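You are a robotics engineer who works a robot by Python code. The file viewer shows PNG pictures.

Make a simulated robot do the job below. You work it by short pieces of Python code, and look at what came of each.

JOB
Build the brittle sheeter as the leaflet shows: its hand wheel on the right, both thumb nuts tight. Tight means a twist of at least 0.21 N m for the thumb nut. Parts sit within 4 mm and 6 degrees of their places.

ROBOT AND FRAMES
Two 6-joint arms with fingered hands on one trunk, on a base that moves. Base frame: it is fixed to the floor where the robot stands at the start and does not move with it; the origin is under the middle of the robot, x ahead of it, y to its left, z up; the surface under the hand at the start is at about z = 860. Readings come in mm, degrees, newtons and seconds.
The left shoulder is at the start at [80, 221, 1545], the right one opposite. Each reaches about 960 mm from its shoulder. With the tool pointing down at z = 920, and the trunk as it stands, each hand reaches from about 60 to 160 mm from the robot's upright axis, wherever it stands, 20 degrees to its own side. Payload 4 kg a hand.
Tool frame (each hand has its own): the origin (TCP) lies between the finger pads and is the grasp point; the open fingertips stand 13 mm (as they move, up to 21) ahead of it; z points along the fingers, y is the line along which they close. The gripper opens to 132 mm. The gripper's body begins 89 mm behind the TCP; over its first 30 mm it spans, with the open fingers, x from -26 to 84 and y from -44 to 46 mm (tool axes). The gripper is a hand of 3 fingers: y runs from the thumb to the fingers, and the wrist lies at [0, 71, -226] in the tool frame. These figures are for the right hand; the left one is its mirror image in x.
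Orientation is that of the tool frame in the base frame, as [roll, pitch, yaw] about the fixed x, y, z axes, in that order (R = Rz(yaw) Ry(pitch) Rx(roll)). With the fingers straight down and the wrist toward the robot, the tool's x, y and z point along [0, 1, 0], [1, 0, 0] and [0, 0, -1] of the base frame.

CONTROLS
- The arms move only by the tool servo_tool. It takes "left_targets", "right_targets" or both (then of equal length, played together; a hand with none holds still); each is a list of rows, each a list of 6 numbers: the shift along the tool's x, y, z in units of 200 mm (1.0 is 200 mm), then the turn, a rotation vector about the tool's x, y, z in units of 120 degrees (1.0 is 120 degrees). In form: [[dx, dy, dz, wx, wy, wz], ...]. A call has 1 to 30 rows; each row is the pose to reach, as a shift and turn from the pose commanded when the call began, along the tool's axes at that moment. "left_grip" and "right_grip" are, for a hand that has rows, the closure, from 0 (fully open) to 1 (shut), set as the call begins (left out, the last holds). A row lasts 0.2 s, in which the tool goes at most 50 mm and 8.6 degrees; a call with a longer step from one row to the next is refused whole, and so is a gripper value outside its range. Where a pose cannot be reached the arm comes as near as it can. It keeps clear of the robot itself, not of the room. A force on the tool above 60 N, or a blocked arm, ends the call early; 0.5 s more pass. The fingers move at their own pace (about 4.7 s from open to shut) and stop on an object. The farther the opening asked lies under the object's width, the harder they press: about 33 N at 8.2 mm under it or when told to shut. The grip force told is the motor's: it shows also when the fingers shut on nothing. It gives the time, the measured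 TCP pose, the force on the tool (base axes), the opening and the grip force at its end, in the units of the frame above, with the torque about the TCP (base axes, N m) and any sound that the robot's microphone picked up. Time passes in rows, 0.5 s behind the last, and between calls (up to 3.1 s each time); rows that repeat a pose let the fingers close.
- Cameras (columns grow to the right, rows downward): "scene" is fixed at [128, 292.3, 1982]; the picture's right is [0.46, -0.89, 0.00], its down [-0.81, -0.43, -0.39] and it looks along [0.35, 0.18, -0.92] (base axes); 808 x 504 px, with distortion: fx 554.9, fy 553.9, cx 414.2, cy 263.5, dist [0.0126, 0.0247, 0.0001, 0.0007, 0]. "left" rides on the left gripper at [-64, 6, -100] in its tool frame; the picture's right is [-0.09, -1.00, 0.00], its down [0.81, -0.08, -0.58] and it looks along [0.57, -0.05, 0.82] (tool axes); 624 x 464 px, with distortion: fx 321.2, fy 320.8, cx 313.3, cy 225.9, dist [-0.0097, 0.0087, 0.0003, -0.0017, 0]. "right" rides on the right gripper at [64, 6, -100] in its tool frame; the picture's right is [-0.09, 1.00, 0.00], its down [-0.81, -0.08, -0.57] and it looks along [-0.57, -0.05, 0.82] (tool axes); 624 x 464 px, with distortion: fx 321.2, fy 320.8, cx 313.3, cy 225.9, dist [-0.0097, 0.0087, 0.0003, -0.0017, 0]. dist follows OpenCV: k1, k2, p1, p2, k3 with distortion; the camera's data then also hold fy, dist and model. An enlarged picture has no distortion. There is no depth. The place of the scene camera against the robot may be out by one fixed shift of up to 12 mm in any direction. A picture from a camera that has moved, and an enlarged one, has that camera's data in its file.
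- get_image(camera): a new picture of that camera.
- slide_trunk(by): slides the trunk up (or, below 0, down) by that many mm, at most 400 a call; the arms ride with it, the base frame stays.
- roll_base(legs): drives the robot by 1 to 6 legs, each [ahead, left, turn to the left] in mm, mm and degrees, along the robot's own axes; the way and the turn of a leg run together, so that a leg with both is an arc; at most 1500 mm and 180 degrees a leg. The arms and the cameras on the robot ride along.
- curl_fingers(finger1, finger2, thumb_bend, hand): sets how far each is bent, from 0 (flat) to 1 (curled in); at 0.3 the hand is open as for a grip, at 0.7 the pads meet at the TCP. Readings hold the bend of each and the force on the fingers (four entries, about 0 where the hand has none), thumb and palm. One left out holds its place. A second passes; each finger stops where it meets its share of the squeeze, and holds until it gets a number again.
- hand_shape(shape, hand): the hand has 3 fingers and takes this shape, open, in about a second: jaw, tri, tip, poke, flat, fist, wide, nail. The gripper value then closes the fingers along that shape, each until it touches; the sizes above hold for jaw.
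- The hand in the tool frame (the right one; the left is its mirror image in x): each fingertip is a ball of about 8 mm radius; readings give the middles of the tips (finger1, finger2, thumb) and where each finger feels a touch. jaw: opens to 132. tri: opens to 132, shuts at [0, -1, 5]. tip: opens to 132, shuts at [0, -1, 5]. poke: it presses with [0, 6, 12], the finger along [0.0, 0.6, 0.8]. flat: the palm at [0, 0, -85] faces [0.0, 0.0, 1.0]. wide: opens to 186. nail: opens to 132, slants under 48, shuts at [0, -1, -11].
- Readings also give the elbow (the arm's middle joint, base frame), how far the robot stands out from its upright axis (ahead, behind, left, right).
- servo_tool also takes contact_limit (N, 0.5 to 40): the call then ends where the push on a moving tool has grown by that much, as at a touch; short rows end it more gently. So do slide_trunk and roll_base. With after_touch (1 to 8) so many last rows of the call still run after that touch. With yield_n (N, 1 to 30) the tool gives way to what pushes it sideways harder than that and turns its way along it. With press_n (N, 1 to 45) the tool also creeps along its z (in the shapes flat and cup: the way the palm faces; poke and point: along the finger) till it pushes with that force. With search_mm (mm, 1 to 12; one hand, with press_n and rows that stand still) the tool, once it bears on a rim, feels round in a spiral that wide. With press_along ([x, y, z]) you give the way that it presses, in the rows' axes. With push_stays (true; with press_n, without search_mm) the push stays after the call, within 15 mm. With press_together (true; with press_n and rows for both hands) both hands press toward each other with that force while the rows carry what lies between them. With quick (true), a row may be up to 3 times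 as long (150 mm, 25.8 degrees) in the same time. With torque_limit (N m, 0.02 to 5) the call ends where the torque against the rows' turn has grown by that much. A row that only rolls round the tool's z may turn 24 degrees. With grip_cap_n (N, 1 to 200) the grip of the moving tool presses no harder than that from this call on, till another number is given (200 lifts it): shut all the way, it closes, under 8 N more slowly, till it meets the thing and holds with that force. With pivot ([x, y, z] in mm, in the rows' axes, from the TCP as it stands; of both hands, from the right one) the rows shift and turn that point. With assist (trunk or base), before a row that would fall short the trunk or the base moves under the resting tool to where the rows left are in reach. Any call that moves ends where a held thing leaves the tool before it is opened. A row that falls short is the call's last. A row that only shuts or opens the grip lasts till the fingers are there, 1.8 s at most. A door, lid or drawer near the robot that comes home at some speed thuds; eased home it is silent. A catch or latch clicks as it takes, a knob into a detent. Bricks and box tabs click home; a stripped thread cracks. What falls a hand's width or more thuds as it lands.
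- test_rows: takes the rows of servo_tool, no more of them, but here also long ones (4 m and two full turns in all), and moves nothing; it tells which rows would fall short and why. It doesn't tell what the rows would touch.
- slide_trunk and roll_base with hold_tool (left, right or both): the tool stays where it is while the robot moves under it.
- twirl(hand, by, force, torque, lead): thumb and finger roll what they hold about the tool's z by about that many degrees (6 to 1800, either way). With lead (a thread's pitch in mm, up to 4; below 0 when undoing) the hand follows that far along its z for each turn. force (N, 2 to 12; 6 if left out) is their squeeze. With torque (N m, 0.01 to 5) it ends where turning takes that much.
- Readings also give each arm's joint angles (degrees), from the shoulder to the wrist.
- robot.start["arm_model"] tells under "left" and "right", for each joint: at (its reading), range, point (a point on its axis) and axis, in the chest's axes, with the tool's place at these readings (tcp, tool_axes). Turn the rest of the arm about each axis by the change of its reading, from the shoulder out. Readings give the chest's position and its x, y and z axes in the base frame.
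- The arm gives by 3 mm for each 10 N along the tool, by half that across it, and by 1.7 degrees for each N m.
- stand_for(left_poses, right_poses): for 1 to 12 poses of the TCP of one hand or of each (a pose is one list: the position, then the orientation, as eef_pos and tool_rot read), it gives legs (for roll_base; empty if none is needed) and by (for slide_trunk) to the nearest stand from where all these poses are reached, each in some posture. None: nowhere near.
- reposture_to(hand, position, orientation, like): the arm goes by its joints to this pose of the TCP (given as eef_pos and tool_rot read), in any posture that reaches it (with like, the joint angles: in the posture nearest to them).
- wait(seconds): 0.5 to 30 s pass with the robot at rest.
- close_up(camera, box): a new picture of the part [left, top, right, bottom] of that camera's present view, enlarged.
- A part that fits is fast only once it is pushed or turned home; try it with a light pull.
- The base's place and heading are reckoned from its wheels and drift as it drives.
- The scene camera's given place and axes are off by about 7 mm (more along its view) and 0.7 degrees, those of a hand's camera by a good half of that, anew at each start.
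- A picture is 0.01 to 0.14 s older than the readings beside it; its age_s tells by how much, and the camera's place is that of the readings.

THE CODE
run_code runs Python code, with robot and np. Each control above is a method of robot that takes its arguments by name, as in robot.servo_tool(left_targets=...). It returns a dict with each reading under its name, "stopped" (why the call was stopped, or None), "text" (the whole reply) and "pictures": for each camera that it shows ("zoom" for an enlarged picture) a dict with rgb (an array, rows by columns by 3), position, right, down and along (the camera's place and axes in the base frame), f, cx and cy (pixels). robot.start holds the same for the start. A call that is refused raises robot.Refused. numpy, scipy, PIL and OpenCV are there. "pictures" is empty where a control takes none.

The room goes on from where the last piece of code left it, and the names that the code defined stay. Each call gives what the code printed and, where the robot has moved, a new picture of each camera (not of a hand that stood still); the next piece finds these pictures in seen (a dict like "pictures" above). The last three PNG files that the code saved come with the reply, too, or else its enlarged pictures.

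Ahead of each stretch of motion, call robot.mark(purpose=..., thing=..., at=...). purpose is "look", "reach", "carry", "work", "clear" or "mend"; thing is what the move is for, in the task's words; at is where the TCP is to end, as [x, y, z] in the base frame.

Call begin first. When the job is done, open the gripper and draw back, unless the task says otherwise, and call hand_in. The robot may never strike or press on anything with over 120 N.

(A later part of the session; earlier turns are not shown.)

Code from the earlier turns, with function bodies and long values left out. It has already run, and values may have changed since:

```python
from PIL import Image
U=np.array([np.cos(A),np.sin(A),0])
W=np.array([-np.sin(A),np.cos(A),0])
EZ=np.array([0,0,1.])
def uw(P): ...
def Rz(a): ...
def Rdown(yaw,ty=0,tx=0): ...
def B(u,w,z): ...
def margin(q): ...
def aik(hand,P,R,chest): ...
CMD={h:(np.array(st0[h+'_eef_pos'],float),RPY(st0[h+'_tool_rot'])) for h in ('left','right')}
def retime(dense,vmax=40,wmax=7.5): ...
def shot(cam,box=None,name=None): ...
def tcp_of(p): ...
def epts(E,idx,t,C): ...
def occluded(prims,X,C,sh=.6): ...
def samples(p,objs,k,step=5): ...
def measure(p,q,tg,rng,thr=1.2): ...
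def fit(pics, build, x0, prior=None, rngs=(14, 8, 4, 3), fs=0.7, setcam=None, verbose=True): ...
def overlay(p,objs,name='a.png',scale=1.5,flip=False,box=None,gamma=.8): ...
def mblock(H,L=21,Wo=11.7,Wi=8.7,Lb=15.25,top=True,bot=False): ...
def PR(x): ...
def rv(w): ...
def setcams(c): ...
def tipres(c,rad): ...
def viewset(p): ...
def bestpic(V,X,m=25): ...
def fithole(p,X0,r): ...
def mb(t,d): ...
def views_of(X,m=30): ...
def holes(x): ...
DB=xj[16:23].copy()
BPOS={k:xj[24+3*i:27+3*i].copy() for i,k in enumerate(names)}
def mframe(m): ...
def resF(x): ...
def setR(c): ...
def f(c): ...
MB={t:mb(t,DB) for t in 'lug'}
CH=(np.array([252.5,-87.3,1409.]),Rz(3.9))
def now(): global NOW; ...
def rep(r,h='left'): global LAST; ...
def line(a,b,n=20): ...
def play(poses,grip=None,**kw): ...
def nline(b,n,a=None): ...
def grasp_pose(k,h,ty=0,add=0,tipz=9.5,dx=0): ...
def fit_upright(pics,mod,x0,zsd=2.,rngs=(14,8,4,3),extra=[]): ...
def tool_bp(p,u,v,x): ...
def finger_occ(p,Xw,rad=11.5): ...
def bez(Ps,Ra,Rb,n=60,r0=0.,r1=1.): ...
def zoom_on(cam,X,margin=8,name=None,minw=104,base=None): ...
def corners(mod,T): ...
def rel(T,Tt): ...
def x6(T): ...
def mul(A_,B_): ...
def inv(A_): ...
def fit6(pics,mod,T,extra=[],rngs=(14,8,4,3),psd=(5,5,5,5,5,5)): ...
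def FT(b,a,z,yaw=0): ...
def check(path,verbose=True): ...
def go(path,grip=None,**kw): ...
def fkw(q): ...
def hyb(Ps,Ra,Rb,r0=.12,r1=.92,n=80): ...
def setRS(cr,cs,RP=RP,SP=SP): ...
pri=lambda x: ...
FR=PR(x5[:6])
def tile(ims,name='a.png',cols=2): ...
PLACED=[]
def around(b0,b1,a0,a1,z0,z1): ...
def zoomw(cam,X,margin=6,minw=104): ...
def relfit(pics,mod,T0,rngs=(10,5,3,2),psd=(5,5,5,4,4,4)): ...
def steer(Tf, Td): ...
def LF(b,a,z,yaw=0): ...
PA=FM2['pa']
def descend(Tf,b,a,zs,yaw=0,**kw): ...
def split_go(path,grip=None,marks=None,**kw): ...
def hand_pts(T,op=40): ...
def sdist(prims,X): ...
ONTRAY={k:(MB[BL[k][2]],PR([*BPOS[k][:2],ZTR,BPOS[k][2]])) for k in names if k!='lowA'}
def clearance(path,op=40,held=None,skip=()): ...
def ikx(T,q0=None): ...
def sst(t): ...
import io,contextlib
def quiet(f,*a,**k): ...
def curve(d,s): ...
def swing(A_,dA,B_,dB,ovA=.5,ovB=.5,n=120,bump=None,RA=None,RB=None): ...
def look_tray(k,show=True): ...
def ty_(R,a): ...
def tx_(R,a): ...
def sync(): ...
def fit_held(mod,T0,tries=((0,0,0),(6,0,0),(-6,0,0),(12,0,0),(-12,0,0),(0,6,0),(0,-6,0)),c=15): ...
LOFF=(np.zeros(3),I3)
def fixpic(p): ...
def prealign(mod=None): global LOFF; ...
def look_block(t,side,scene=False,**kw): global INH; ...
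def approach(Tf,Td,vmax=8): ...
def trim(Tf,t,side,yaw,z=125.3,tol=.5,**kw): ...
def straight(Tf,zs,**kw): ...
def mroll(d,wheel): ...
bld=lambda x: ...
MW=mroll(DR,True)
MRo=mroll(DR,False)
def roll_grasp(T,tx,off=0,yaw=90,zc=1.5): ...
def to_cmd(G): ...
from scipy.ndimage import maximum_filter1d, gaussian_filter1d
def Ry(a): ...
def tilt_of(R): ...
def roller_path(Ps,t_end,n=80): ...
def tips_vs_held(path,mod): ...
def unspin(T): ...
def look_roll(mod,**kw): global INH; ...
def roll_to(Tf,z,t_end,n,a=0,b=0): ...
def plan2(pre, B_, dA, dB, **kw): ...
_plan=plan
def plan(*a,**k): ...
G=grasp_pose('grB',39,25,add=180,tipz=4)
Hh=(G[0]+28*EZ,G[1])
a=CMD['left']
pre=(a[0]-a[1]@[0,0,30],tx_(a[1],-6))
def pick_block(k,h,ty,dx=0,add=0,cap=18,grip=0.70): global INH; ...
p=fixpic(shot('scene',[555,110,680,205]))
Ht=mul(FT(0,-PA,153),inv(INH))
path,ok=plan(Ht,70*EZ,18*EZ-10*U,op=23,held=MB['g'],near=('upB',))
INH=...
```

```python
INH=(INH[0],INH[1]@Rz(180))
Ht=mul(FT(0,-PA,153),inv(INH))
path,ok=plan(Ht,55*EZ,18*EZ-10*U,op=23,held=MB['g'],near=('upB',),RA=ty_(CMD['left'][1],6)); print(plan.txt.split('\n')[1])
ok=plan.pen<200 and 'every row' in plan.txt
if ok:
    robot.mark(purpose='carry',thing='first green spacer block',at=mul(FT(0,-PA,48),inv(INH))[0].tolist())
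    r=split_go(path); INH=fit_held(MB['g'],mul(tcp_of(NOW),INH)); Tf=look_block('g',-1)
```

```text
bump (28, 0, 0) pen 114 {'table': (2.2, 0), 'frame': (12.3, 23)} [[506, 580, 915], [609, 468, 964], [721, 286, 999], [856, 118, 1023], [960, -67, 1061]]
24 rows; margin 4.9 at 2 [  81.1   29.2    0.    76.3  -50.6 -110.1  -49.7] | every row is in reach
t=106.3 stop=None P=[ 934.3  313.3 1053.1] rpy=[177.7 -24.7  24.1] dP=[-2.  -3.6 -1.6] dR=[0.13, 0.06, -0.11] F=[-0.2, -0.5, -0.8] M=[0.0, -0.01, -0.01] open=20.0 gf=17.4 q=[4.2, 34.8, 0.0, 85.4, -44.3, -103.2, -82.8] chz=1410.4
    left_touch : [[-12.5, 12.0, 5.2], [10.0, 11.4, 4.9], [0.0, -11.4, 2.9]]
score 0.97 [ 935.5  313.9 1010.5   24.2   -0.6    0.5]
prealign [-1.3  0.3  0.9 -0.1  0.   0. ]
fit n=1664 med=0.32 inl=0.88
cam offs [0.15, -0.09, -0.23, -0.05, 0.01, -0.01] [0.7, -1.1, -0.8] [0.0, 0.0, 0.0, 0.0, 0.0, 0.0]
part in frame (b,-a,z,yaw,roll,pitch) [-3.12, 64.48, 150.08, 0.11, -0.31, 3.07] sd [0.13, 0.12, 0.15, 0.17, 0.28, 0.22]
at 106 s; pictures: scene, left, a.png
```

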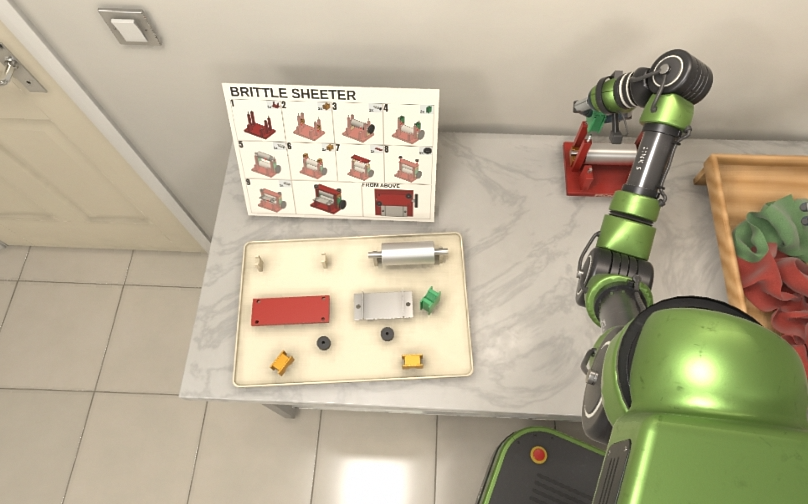

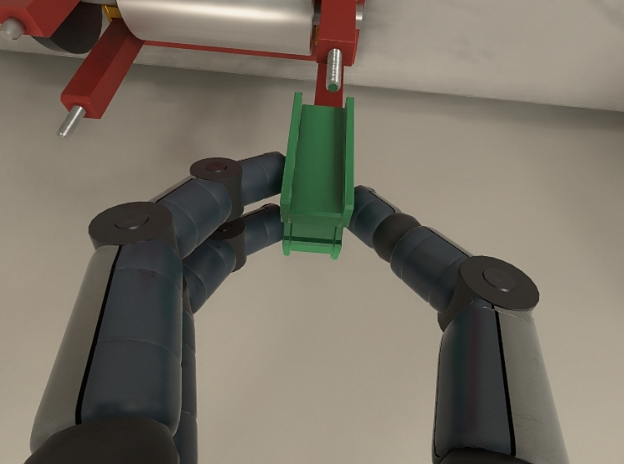

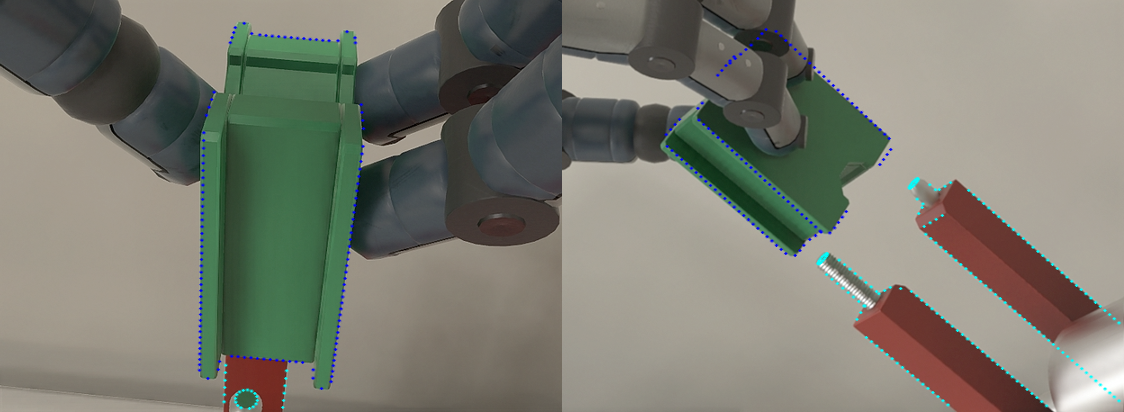

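```python
T0=mul(FR,Tf); a=-PA
pics=[zoomw('left',corners(MB['g'],T0),12),fixpic(dict(NOW)),zoomw('right',np.vstack([corners(MB['g'],T0),around(-30,30,a-9,a+9,100,146)])),zoomw('right',around(-85,55,-88,88,0,140),2),zoomw('scene',np.vstack([corners(MB['g'],T0),around(-85,55,-88,0,0,100)]),2)]
x,ob=relfit(pics,None,T0)
for p in pics: p['_b']=p['fix']
for H0 in (49,52):
    b=lambda x:[(mblock(x[6],*DB[3:7],top=True,bot=True),(T0[0]+x[:3],rv(x[3:6])@T0[1]))]
    x,sd=fit([pics[0],pics[2],pics[4]],b,np.r_[np.zeros(6),H0],rngs=(14,8,4,3)); print(x6(rel(b(x)[0][1],FR)),x[6],sd)
tile([overlay(pics[0],b(x),None,1,True),overlay(pics[2],b(x),None,1,True),overlay(pics[4],b(x),None,1,box=[100,0,724,460])],cols=3)
```

```text
fit n=1417 med=0.27 inl=0.91
cam offs [0.09, -0.1, -0.2, -0.0, -0.05, 0.04] [0.8, -1.1, -0.8] [-0.0, 0.0, -0.0, 0.0, -0.0, 0.0]
fit n=326 med=0.22 inl=0.82
[ -2.9  64.2 150.4  -0.4  -0.6   0.6] 47.429776190122 [0.1 0.1 0.2 0.2 0.3 0.3 0.2]
fit n=384 med=0.23 inl=0.86
[ -2.8  64.2 150.4  -0.5  -0.6   0.3] 51.985653533151144 [0.1 0.1 0.2 0.2 0.2 0.2 0.2]
at 106 s; pictures: a.png
```

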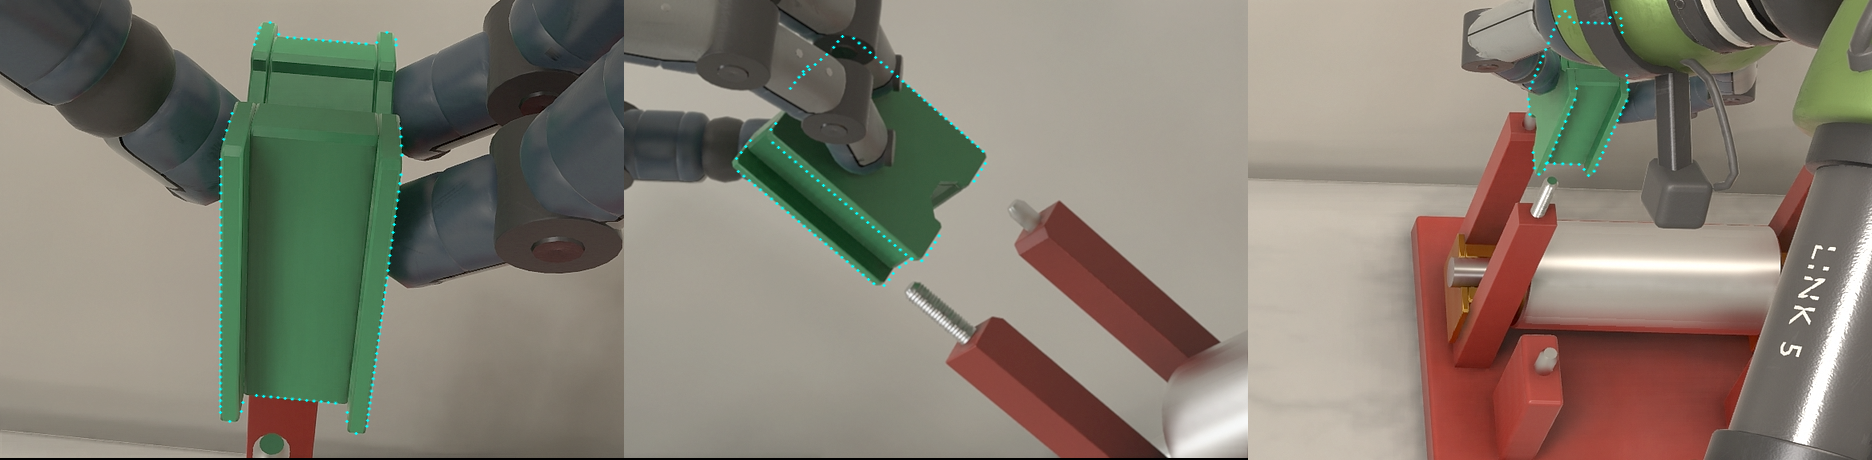

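```python
Tf=rel(b(x)[0][1],FR); INH=rel(mul(pics[0]['_n'],rel(b(x)[0][1],pics[0]['fix'])),tcp_of(pics[0]))
def two_stage(pics,mod,rngs=(6,4,3,2),**kw):
    global INH
    q=pics[0]; held=lambda:mul(q['fix'],rel(mul(tcp_of(q),INH),q['_n']))
    PLACED.append((mod,rel(held(),FR)))
    try: quiet(relfit,pics,None,None,rngs=(12,6,3))
    finally: PLACED.pop()
    for p in pics: p['_b']=p['fix']
    Tf,ob=relfit(pics,mod,held(),rngs=rngs,**kw); INH=rel(mul(q['_n'],rel(ob[1][1],q['fix'])),tcp_of(q)); return Tf,ob
def look_block(t,side,scene=False,**kw):
    prealign(MB[t]); T0=mul(LOFF,mul(tcp_of(NOW),INH)); a=side*PA
    pics=[zoomw('left',corners(MB[t],T0),12),zoomw('left',around(-30,30,a-14,a+14,105,135)),fixpic(dict(NOW)),
          zoomw('right',np.vstack([corners(MB[t],T0),around(-30,30,a-9,a+9,100,146)])),zoomw('right',around(-85,55,-88,88,0,140),2)]
    if scene: pics.append(zoomw('scene',np.vstack([corners(MB[t],T0),around(-85,55,-88,88,0,100)]),2))
    Tf,ob=two_stage(pics,MB[t],**kw); tile([overlay(pics[0],ob[:2],None,.8,True),overlay(pics[3],ob[:2],None,.8,True)]); return Tf
r=approach(Tf,LF(0,-PA,126.3)); Tf=look_block('g',-1,True)
Tf,ok=trim(Tf,'g',-1,0,scene=True); print(ok)
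```

```text
7 rows; margin 12.5 at 0 [   5.    36.     0.    83.4  -43.9 -102.5  -82.7] | every row is in reach
t=108.0 stop=None P=[ 936.8  317.  1029.4] rpy=[178.3 -24.8  24.2] dP=[-0.4 -3.4 -1.2] dR=[-0.01, 0.22, -0.21] F=[-0.3, 0.2, -0.4] M=[0.01, 0.01, 0.01] open=20.0 gf=17.5 q=[4.4, 33.7, 0.0, 82.9, -44.4, -100.6, -80.3] chz=1410.4
    left_touch : [[-12.0, 12.3, 4.9], [11.5, 12.4, 5.6], [-0.5, -11.2, 3.1]]
prealign [-0.2 -0.5  1.  -0.1  0.   0.3]
fit n=2134 med=0.27 inl=0.91
cam offs [-0.07, -0.02, 0.12, -0.01, 0.01, 0.02] [0.1, 0.2, -0.1] [0.1, 0.0, -0.2, 0.0, -0.0, 0.0]
part in frame (b,-a,z,yaw,roll,pitch) [0.34, 68.17, 126.38, -0.01, 0.01, 0.11] sd [0.1, 0.09, 0.13, 0.14, 0.2, 0.17]
t=108.5 stop=None P=[ 935.9  316.5 1027.9] rpy=[178.5 -24.9  24. ] dP=[-1.2 -3.2 -1.5] dR=[0.18, 0.33, -0.31] F=[-0.9, -0.2, -1.1] M=[0.01, 0.01, 0.03] open=20.0 gf=18.2 q=[4.3, 33.5, 0.0, 82.9, -44.4, -100.5, -80.2] chz=1410.4
    left_touch : [[-12.7, 11.8, 5.4], [10.4, 12.3, 5.5], [-0.5, -10.5, 2.8]]
prealign [-0.3  0.   0.7 -0.2  0.1  0. ]
fit n=2136 med=0.27 inl=0.91
cam offs [-0.05, -0.01, 0.1, -0.01, 0.01, 0.02] [0.1, 0.2, -0.2] [-0.0, -0.0, -0.0, 0.0, -0.0, 0.0]
part in frame (b,-a,z,yaw,roll,pitch) [-0.32, 68.02, 125.01, -0.0, 0.02, 0.08] sd [0.1, 0.09, 0.13, 0.14, 0.2, 0.16]
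True
at 108 s; pictures: scene, left, a.png
```

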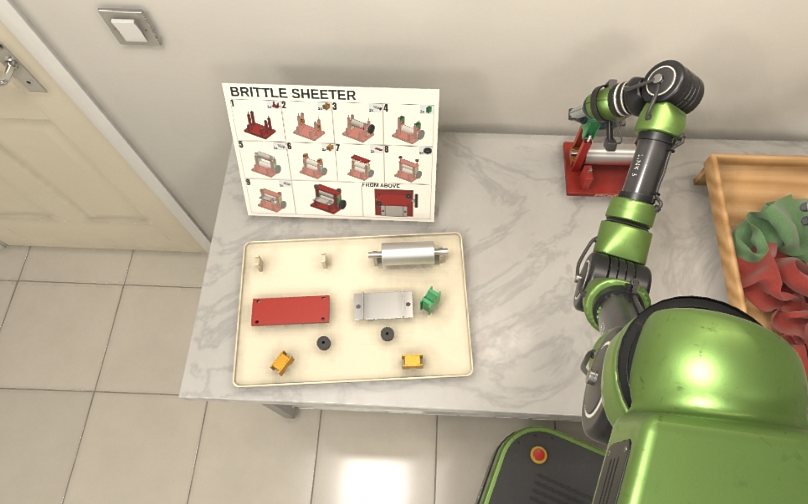

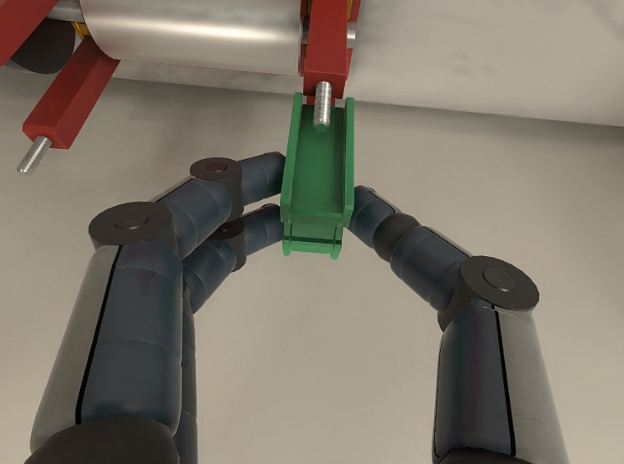

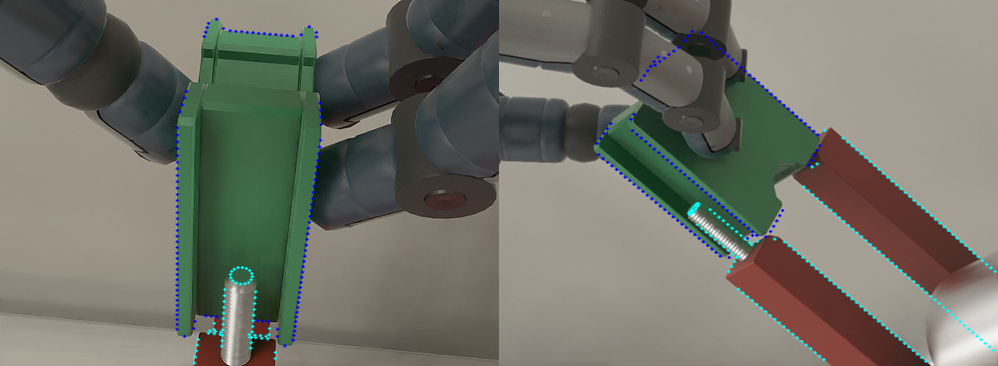

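```python
def straight(Tf,zs,da=0,db=0,**kw):
    a=CMD['left']; return play([(a[0]+(z-Tf[0][2])*EZ+FR[1]@[db,-da,0],a[1]) for z in zs],**kw)
r=straight(Tf,[124,122.5,119]+list(np.linspace(114,54,13))+[51,49,47.5,46.5],da=.3,contact_limit=4)
Tb=rel(mul(tcp_of(NOW),INH),FR); print(x6(Tb),r['left_finger forces'])
p=zoomw('right',around(-85,55,-110,88,0,190)); overlay(p,[(MB['g'],mul(FR,Tb))],'a.png',1,True);
```

```text
t=112.8 stop=None P=[936.9 315.8 950.2] rpy=[178.5 -24.9  24.2] dP=[-0.4 -3.7 -0.7] dR=[0.13, 0.31, -0.15] F=[1.9, -1.3, 0.4] M=[0.02, 0.0, -0.02] open=21.1 gf=18.0 q=[4.3, 30.3, 0.0, 75.0, -43.6, -92.5, -72.4] chz=1410.4
    left_touch : [[-11.7, 9.9, 3.6], [11.0, 11.6, 3.5], [0.0, -11.9, 2.8]]
[ 0.7 67.  48.5 -0.1  0.2  0.1] [9.4, 9.3, 0.0, 0.0, 16.3, 0.1]
at 113 s; pictures: scene, left, a.png
```

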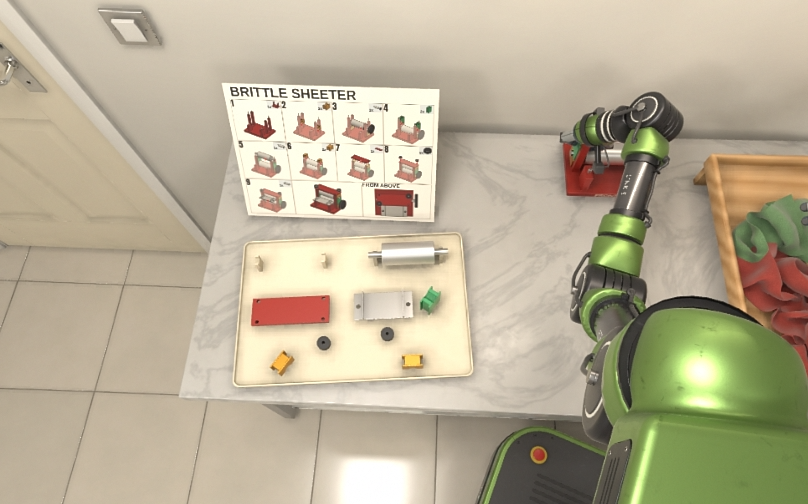

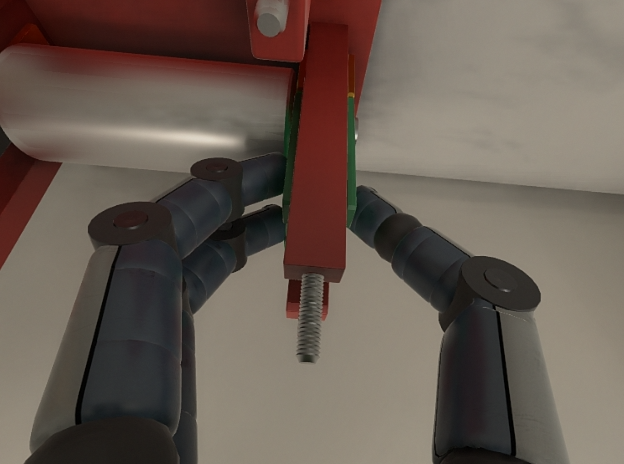

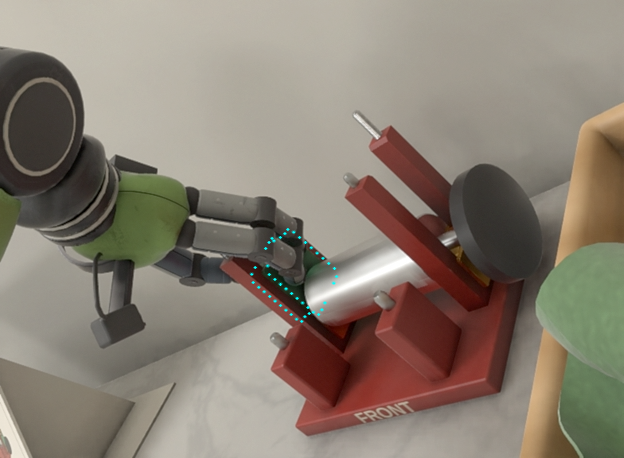

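```python
robot.mark(purpose='clear',thing='first green spacer block',at=(CMD['left'][0]+80*EZ).tolist())
r=play([CMD['left']]*2,grip=0.70)
PLACED.append((MB['g'],LF(0,-PA,47)))
G=grasp_pose('grA',42,18,tipz=4); Hh=(G[0]+27*EZ,G[1]); print(aik('left',*G,CH),aik('left',*Hh,CH),aik('left',FT(0,PA,215)[0],Rdown(24.6,18),CH))
path,ok=plan(Hh,85*EZ-55*U,20*EZ,near=('grA',)); print(plan.txt.split('\n')[1])
if plan.pen<200 and 'every row' in plan.txt:
    robot.mark(purpose='reach',thing='second green spacer block',at=G[0].tolist())
    r=split_go(path); x=look_tray('grA')
```

```text
t=114.3 stop=None P=[936.8 316.1 949.9] rpy=[178.4 -24.9  24.2] dP=[-0.5 -3.4 -1.1] dR=[0.08, 0.31, -0.17] F=[-0.4, 0.5, -0.2] M=[-0.02, 0.0, 0.0] open=39.6 gf=0.1 q=[4.3, 30.3, 0.0, 74.9, -43.6, -92.5, -72.3] chz=1410.4
    left_mean force : [0.39, -0.74, 0.18]
[  69.2  -14.9    0.   126.2    8.   -68.9 -164.1] [  69.2  -13.5    0.   129.8    7.8  -73.8 -163.4] [  -6.8   50.9    0.    60.4  -46.4 -110.3  -73.2]
bump (10, 0, 0) pen 0 {'frame': (9.9, 0), 'placed2': (7.0, 0), 'placed3': (6.0, 1), 'grA': (12.3, 15)} [[984, -107, 961], [876, -26, 1002], [711, 117, 971], [620, 215, 936]]
16 rows; margin 8.6 at 15 [  69.2  -13.5    0.   129.8    7.8  -73.8 -163.4] | every row is in reach
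t=117.9 stop=None P=[470.3 456.3 936.2] rpy=[179.8 -17.8  -7.6] dP=[-1.  -0.6  0.5] dR=[-0.17, 0.26, -0.04] F=[-0.6, 0.3, -0.2] M=[0.0, -0.02, 0.03] open=40.0 gf=0.1 q=[69.8, -14.2, 0.0, 130.1, 8.2, -73.5, -164.1] chz=1409.3
fit n=59 med=0.20 inl=0.98
fit n=213 med=0.31 inl=0.94
grA was [472.7 457.2 862.8  -7.6] now [474.8 458.7 861.9  -7.6]
at 118 s; pictures: scene, left, a.png
```

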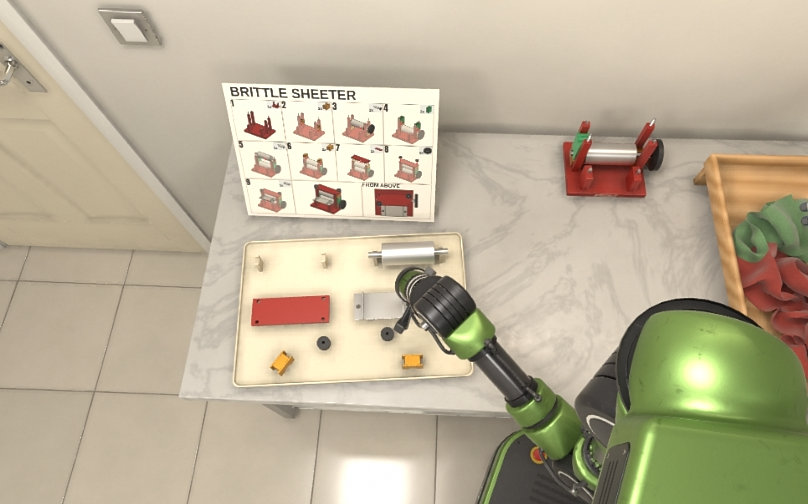

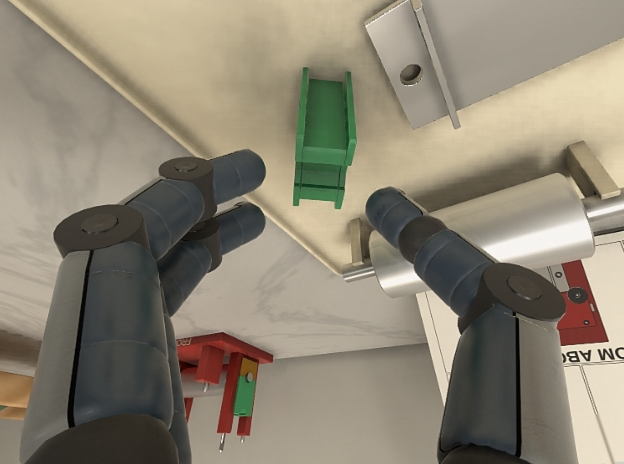

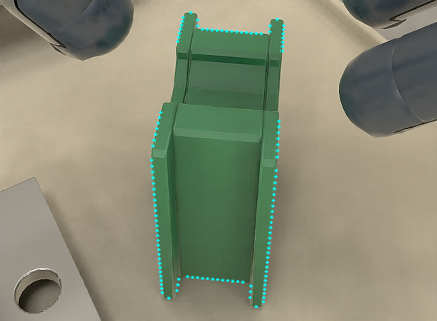

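```python
pL=shot('left',[175,325,290,455]); VF1=shot('left',[350,0,624,140])
pick_block('grA',42,18)
Ht=mul(FT(2,PA-2,155),inv(INH))
path,ok=plan(Ht,70*EZ,12*EZ-25*U,op=23,held=MB['g'],near=('rol',),RB=ty_(Ht[1],6)); print(plan.txt.split('\n')[1])
if plan.pen<200 and 'every row' in plan.txt:
    robot.mark(purpose='carry',thing='second green spacer block',at=mul(FT(0,PA,48),inv(INH))[0].tolist())
    r=split_go(path); INH=fit_held(MB['g'],mul(tcp_of(NOW),INH)); Tf=look_block('g',1,True)
Image.fromarray(pL['rgb'][::-1,::-1]).save('b.png')
```

```text
t=119.6 stop=None P=[473.9 458.6 907.1] rpy=[-179.8  -18.1   -7.7] dP=[-0.6 -0.6  0. ] dR=[0.03, 0.12, -0.04] F=[0.1, 0.5, 0.6] M=[0.03, -0.04, 0.01] open=40.0 gf=0.1 q=[69.6, -15.4, 0.0, 125.9, 8.5, -67.8, -164.6] chz=1409.3
fit n=69 med=0.17 inl=0.97
fit n=175 med=0.30 inl=0.98
grA was [474.8 458.7 861.9  -7.6] now [476.1 458.8 861.7  -7.7]
centring error [ 0.9 -0.  -0.1]
t=121.6 stop=None P=[473.9 458.6 907. ] rpy=[-179.8  -18.1   -7.7] dP=[-0.6 -0.6 -0.1] dR=[0.02, 0.14, -0.04] F=[0.0, -0.2, -0.8] M=[0.02, 0.0, -0.01] open=19.9 gf=18.0 q=[69.6, -15.4, 0.0, 125.9, 8.5, -67.7, -164.6] chz=1409.3
    left_mean force : [0.32, -0.19, 0.07]
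    left_touch : [[-12.0, 13.2, 5.1], [10.9, 13.8, 4.8], [-0.6, -11.3, 2.6]]
[8.9, 8.9, 0.0, 0.1, 17.7, 0.0]
score 0.95 [475.9 460.  862.4  -6.7   2.8   0.3]
bump (10, 0, 0) pen 120 {'frame': (7.1, 13), 'table': (2.0, 0), 'placed3': (21.9, 13)} [[624, 216, 917], [723, 124, 975], [872, -30, 991], [954, -214, 1057]]
19 rows; margin 5.3 at 16 [  -7.2   43.4    0.    73.2  -46.1 -109.7  -73.2] | every row is in reach
t=126.5 stop=None P=[ 991.9  194.1 1056.4] rpy=[177.1 -18.1  24.3] dP=[-1.1 -3.  -2.6] dR=[-0.0, -0.04, -0.29] F=[0.6, -0.1, -0.6] M=[-0.01, -0.02, 0.04] open=19.3 gf=18.5 q=[-6.4, 47.2, 0.0, 65.1, -43.6, -109.4, -73.2] chz=1410.1
    left_touch : [[-11.9, 11.6, 4.9], [10.7, 12.6, 5.1], [-0.4, -10.8, 4.0]]
score 0.99 [ 993.8  194.2 1011.6   24.1   -0.7    0.4]
prealign [ 0.4 -0.2  0.5 -0.1  0.   0. ]
fit n=2336 med=0.24 inl=0.95
cam offs [-0.14, -0.03, 0.33, -0.07, -0.01, -0.04] [0.0, 0.0, -0.0] [0.0, 0.0, -0.0, -0.0, 0.0, 0.0]
part in frame (b,-a,z,yaw,roll,pitch) [-0.78, -67.36, 152.51, -0.55, -0.84, -0.01] sd [0.11, 0.1, 0.15, 0.13, 0.2, 0.14]
at 127 s; pictures: scene, left, a.png, b.png
```

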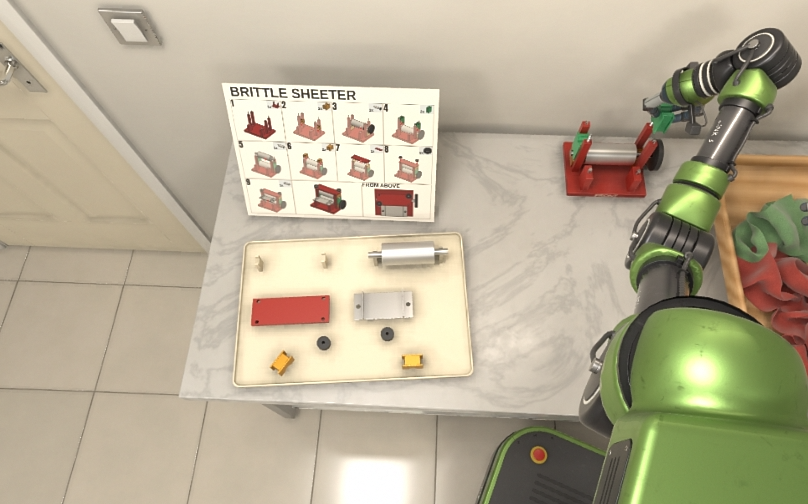

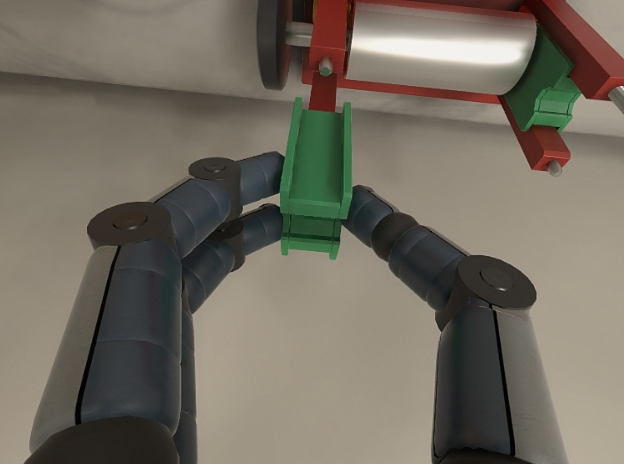

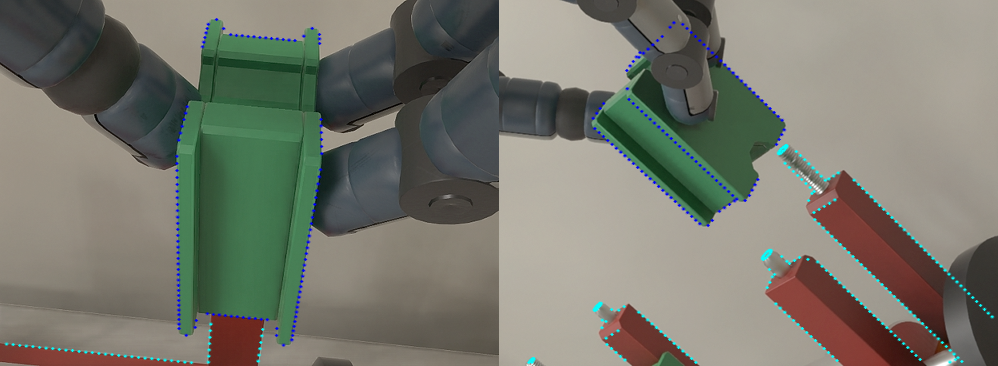

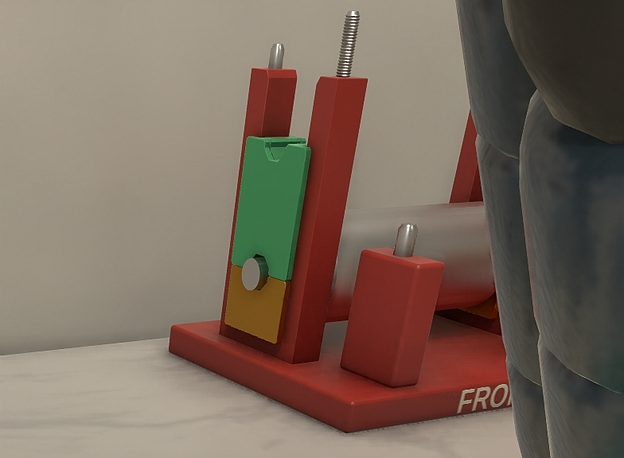

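```python
r=approach(Tf,LF(0,PA,126)); Tf=look_block('g',1,True)
Tf,ok=trim(Tf,'g',1,0,scene=True,tol=.6)
if ok:
    da=.6*(Tf[0][1]+PA); clearance([(CMD['left'][0]+(48-Tf[0][2])*EZ,CMD['left'][1])],20); clearance([(CMD['left'][0]+(48-Tf[0][2])*EZ,CMD['left'][1])],32)
    r=straight(Tf,[124,122.5,119]+list(np.linspace(114,56,13))+[53,51,49.5],da=da,db=-.6*Tf[0][0],contact_limit=4)
    Tb=rel(mul(tcp_of(NOW),INH),FR); print(x6(Tb),r['left_finger forces'])
    p=zoomw('right',around(-55,55,20,110,0,150)); overlay(p,[(MB['g'],mul(FR,Tb))],'b.png',1,True);
```

```text
7 rows; margin 6.5 at 0 [  -5.9   48.8    0.    62.   -43.5 -108.5  -72.5] | every row is in reach
t=128.1 stop=None P=[ 993.6  193.1 1030.5] rpy=[178.  -17.9  24.6] dP=[-0.3 -3.4 -2. ] dR=[-0.15, 0.11, -0.32] F=[-0.4, -0.6, -1.0] M=[-0.03, -0.04, -0.01] open=19.3 gf=17.7 q=[-6.7, 46.6, 0.0, 61.4, -43.6, -107.1, -70.2] chz=1410.1
    left_touch : [[-12.2, 12.3, 4.5], [10.4, 12.1, 4.8], [0.1, -10.2, 3.7]]
prealign [ 1.4 -1.6  0.5 -0.  -0.   0. ]
fit n=2309 med=0.22 inl=0.95
cam offs [-0.1, -0.04, 0.18, -0.04, -0.02, -0.04] [-0.0, -0.1, 0.0] [0.0, -0.0, -0.0, -0.0, -0.0, -0.0]
part in frame (b,-a,z,yaw,roll,pitch) [-0.07, -67.47, 126.33, -0.58, -1.45, 0.13] sd [0.1, 0.09, 0.14, 0.13, 0.18, 0.13]
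clearance {'frame': (0.1, 0), 'placed2': (4.1, 0)}
clearance {'frame': (6.1, 0), 'placed2': (-0.8, 0)}
t=132.5 stop=None P=[992.8 191.7 953.8] rpy=[178.1 -17.9  24.6] dP=[-1.2 -4.8 -2. ] dR=[-0.04, 0.15, -0.29] F=[1.0, -1.2, -0.4] M=[-0.04, 0.02, 0.02] open=19.3 gf=18.0 q=[-6.7, 45.1, 0.0, 51.4, -41.8, -98.6, -62.1] chz=1410.1
    left_touch : [[-12.4, 12.3, 5.2], [10.7, 12.0, 4.9], [0.2, -11.1, 4.1]]
[  0.1 -70.   49.6  -0.5  -1.3   0.1] [9.2, 8.7, 0.1, 0.0, 16.7, 0.0]
at 133 s; pictures: scene, left, a.png, b.png
```

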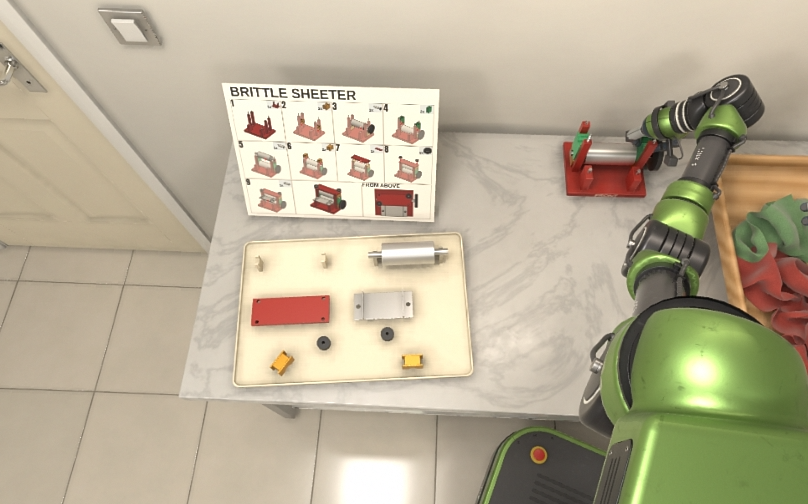

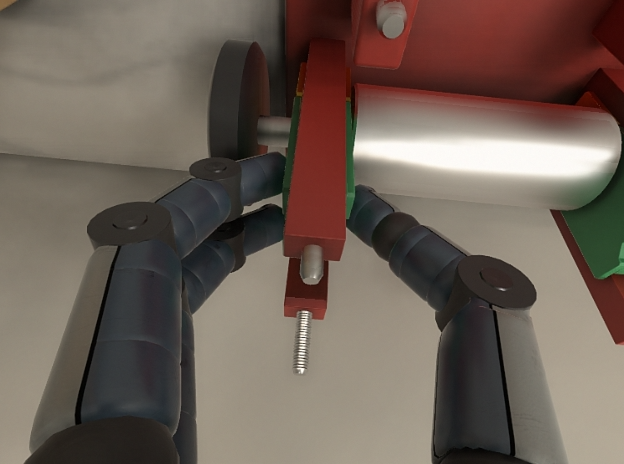

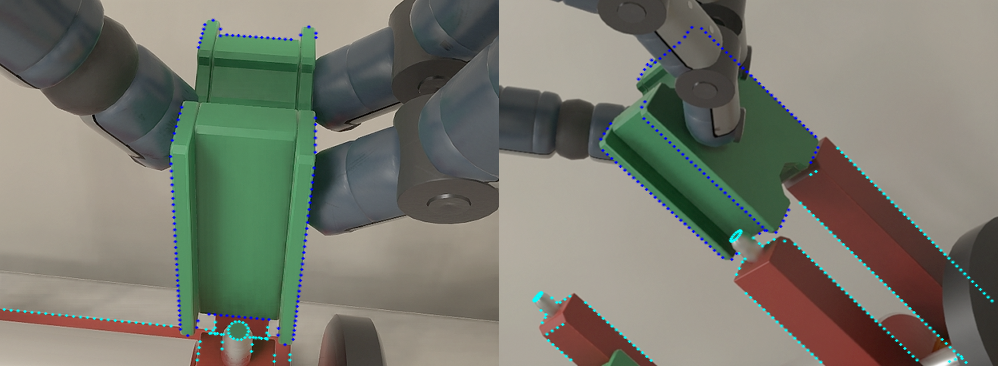

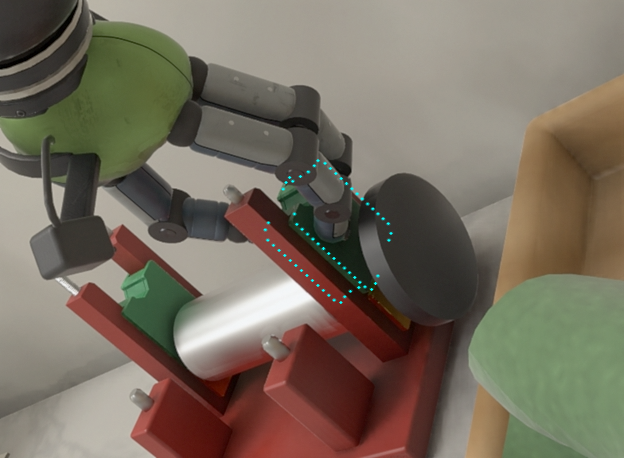

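```python
robot.mark(purpose='clear',thing='second green spacer block',at=(CMD['left'][0]+80*EZ).tolist())
r=play([CMD['left']]*2,grip=0.78); print(r['left_finger forces'])
PLACED.append((MB['g'],LF(0,PA,47)))
G=roll_grasp(ONTRAY['rol'][1],0,0,yaw=-90); Hh=roll_grasp(ONTRAY['rol'][1],0,0,yaw=-90,zc=40); print(aik('left',*G,CH),aik('left',*Hh,CH))
path,ok=plan(Hh,85*EZ-60*U,35*EZ,near=('rol',),op=45,RA=ty_(CMD['left'][1],12)); print(plan.txt.split('\n')[1])
```

```text
t=133.8 stop=None P=[992.8 192.2 954.2] rpy=[178.  -17.9  24.6] dP=[-1.2 -4.3 -1.5] dR=[-0.05, 0.11, -0.3] F=[0.5, -0.5, 0.0] M=[0.01, 0.0, 0.01] open=27.7 gf=0.0 q=[-6.7, 45.0, 0.0, 51.5, -41.8, -98.6, -62.2] chz=1410.1
    left_mean force : [0.03, -0.37, -0.41]
[0.1, 0.1, 0.0, 0.0, 0.1, 0.1]
[ 61.9   6.1   0.  105.3  22.8 -78.4 145.9] [ 61.9   8.    0.  109.7  22.4 -84.2 148.3]
bump (20, 0, 0) pen 150 {'frame': (12.6, 0), 'placed2': (1.0, 0), 'placed4': (8.8, 0), 'rol': (13.8, 38)} [[984, -242, 966], [936, -188, 1039], [926, -65, 1054], [878, 57, 1072], [813, 155, 1067], [756, 217, 1035], [724, 247, 995], [721, 261, 975]]
39 rows; margin 6.9 at 3 [  -9.9   31.8    0.    86.3  -49.2 -108.1  -65.2] | every row is in reach
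at 134 s; pictures: scene, left
```

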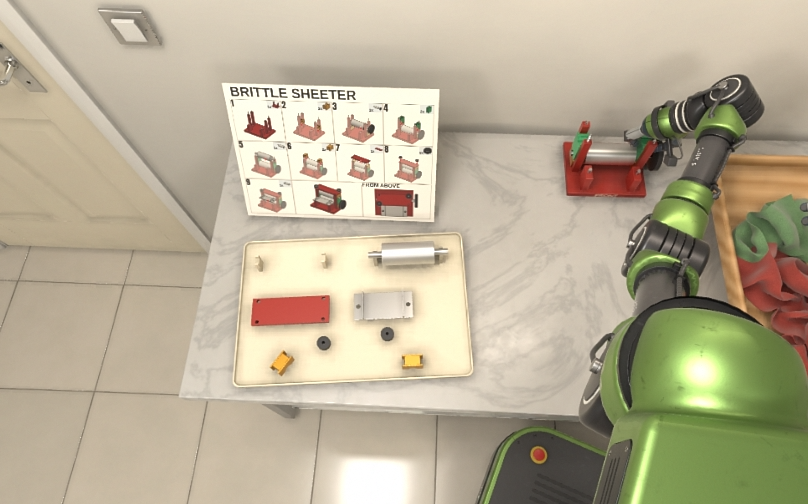

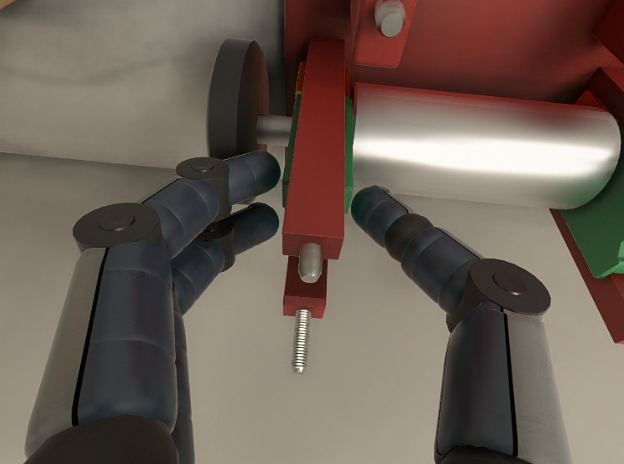

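```python
robot.mark(purpose='reach',thing='plain roller',at=G[0].tolist())
r=play(path[:20],grip=0.73); assert not r['stopped']
r=play(path[20:],grip=0.49)
m,T=ONTRAY['rol']; x,o=fit_upright([NOW],m,np.r_[T[0],29.6],rngs=(8,5,3)); print(x,T[0]); overlay(NOW,o,'a.png',1,True)
p=fixpic(shot('scene',[555,110,680,205])); Image.fromarray(p['rgb']).save('b.png')
```

```text
t=139.0 stop=None P=[ 690.   470.3 1071.1] rpy=[109.8   9.2 162.4] dP=[-0.1 -3.6  0.5] dR=[0.19, 0.31, -0.41] F=[0.0, -0.2, -0.2] M=[-0.01, -0.02, -0.01] open=35.2 gf=0.0 q=[24.9, 0.2, 0.0, 127.1, -14.3, -98.6, 40.4] chz=1409.8
t=143.2 stop=None P=[543.5 542.9 938.4] rpy=[179.9  -0.1 -60.7] dP=[ 0.4 -1.5 -2. ] dR=[-0.13, 0.06, -0.27] F=[0.5, -0.6, -0.7] M=[-0.03, 0.0, 0.0] open=66.8 gf=0.1 q=[62.3, 7.2, 0.0, 110.4, 22.8, -84.1, 147.7] chz=1410.4
fit n=140 med=0.14 inl=0.97
[546.1 544.9 899.   29.4] [543.4 544.5 900.4]
at 143 s; pictures: scene, left, a.png, b.png
```

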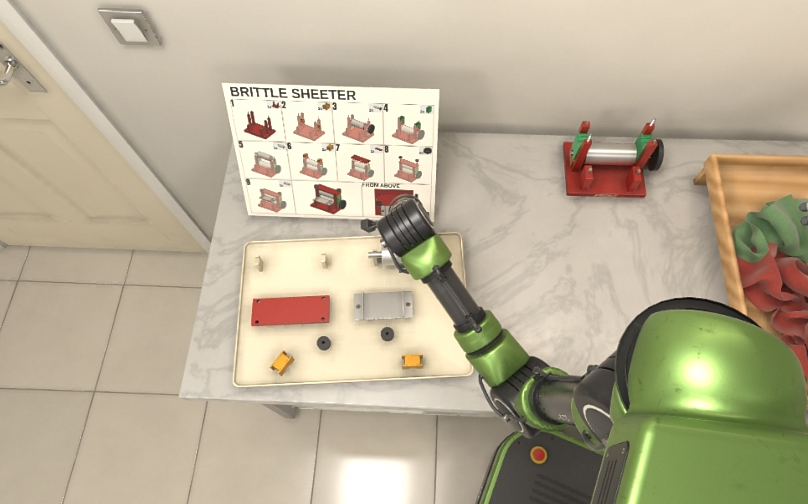

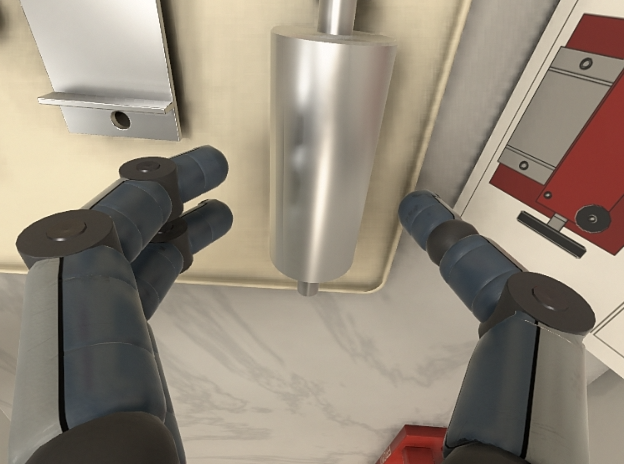

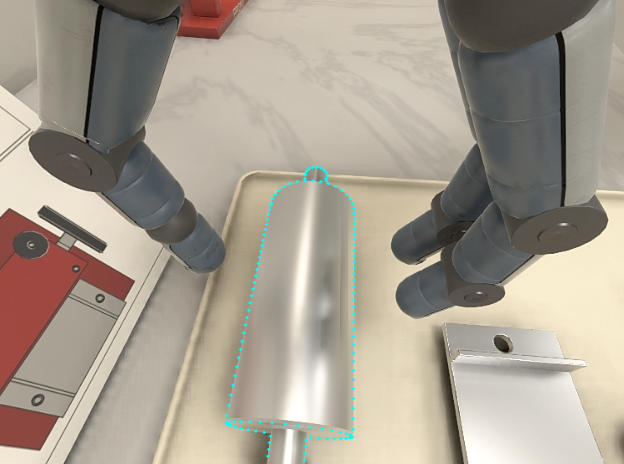

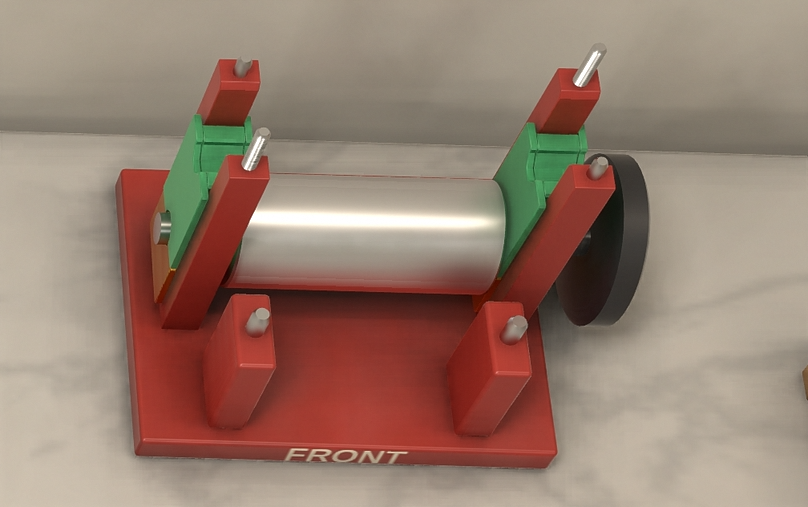

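```python
VF2=shot('left',[10,0,200,150])
g=to_cmd(roll_grasp(PR(x),0,0,yaw=-90)); r=play(nline(g,6))
x,o=fit_upright([NOW],MRo,x,rngs=(8,5,3)); e=rel(PR(x),tcp_of(NOW))[0]; print(e)
assert abs(e[1])<2.5 and abs(e[2]-1.5)<2.5 and max(r['left_finger forces'])<1
r=play([g]*6,grip=1.0,grip_cap_n=35); print(r['left_finger forces'])
T,o,sd=fit6([NOW],MRo,PR(x),rngs=(8,5,3)); T=unspin(T); T=(T[0],T[1]@Rz(180)); INH=rel(T,tcp_of(NOW)); print(x6(T),INH[0]); del ONTRAY['rol']
def roller_path2(Ps,dyaw,t_end,y0=.15,y1=.8,n=80):
    a=CMD['left']; T0=mul(a,INH); t0=tilt_of(a[1]); s=np.linspace(0,1,n+1); d=bez([T0[0]]+Ps,T0[1],Rz(-dyaw)@FR[1],n)
    ys=np.clip((s-y0)/(y1-y0),0,1); ys=gaussian_filter1d(ys,4,mode='nearest'); ys=(ys-ys[0])/(ys[-1]-ys[0]); d=[(P,Rz(dyaw*y)@R) for (P,R),y in zip(d,ys)]; need=[]
    tool=lambda P,R,t:mul((P,R@Ry(t-t0)),inv(INH))
    for P,R in d:
        for t in np.arange(t0,-90,-1.):
            if margin(aik('left',*tool(P,R,t),CH))>=4: break
        need.append(-t)
    need=np.array(need); tl=gaussian_filter1d(maximum_filter1d(need,13,mode='nearest'),3.5,mode='nearest'); tl=tl+(-t0-tl[0])*(1-sst(s*8))+(-t_end-tl[-1])*sst(s*5-4); print(need[::5],tl[::5])
    return [tool(P,R,-t) for (P,R),t in zip(d,tl)]
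T1=mul(CMD['left'],INH); hov=FT(2,-2,168)[0]
path=retime(roller_path2([T1[0]+90*EZ,T1[0]+70*EZ-30*W,B(740,20,960),B(790,-130,980),B(800,-190,1040),FT(-110,0,200)[0],FT(-10,0,200)[0],hov],-185,-47,y0=.15,y1=.75),vmax=42,wmax=8.3)
print([uw(p).round() for p,_ in path[::4]]); check(path); clearance(path,45); clearance(path,45,MRo); tips_vs_held(path,MRo)
```

```text
t=144.9 stop=None P=[545.1 544.2 902.7] rpy=[179.8   0.1 -60.6] dP=[-0.4 -2.1  0.2] dR=[-0.15, 0.28, -0.31] F=[0.3, -0.2, 0.4] M=[-0.02, 0.01, -0.02] open=66.8 gf=0.1 q=[62.0, 5.7, 0.0, 105.6, 23.0, -78.1, 145.4] chz=1410.4
fit n=155 med=0.30 inl=0.95
[-0.5 -0.5  1.5]
t=147.4 stop=None P=[546.5 544.2 900.6] rpy=[179.9   0.1 -60.6] dP=[ 1.  -2.  -1.9] dR=[-0.12, 0.2, -0.33] F=[1.5, 0.6, -0.7] M=[-0.02, 0.01, 0.01] open=42.3 gf=32.8 q=[62.0, 5.6, 0.0, 105.4, 23.1, -77.9, 145.3] chz=1410.0
    left_mean force : [0.62, 0.14, 0.09]
    left_touch : [[-12.7, 23.8, 2.9], [10.9, 24.1, 2.8], [-0.3, -23.3, 1.4]]
[14.8, 14.9, 0.1, 0.0, 30.9, 0.0]
fit n=146 med=0.14 inl=0.97
[ 546.1  544.8  901.4 -150.5   -0.3   -0. ] [-0.7  0.1 -0.8]
[-0.1 -0.1 -0.1 -0.1 -0.1 -0.1 89.9 89.9 89.9 72.9 63.9 59.9 57.9 55.9 53.9 50.9 46.9] [-0.1 -0.1 -0.1  0.5 14.1 59.9 87.1 89.8 89.7 87.  77.1 66.7 61.  58.2 54.6 50.1 47. ]
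[array([725., 264., 912.]), array([732., 187., 968.]), array([739., 137., 972.]), array([744., 103., 975.]), array([754.,  50., 981.]), array([779., -40., 994.]), array([ 811., -110., 1013.]), array([ 847., -149., 1030.]), array([ 933., -174., 1047.])]
36 rows; margin -7.9 at 14 [  14.4   24.1    0.    76.8  -28.1 -122.9  124. ] | left hand would fall short: row 9, 10, 11, 12, 13, 14, 15, 16, 17, 18 (row 9: joint 5 at its end (1 is at the shoulder); short by 4.0 mm and 3.0 degrees; another posture of the arm reaches the last pose; with assist the robot looks for a place from which the rows are in reach)
clearance {}
clearance {'table': (18.8, 0), 'frame': (13.2, 35)}
post tops to held part 14.4 35
at 147 s; pictures: scene, left, 551_zoom.png
```

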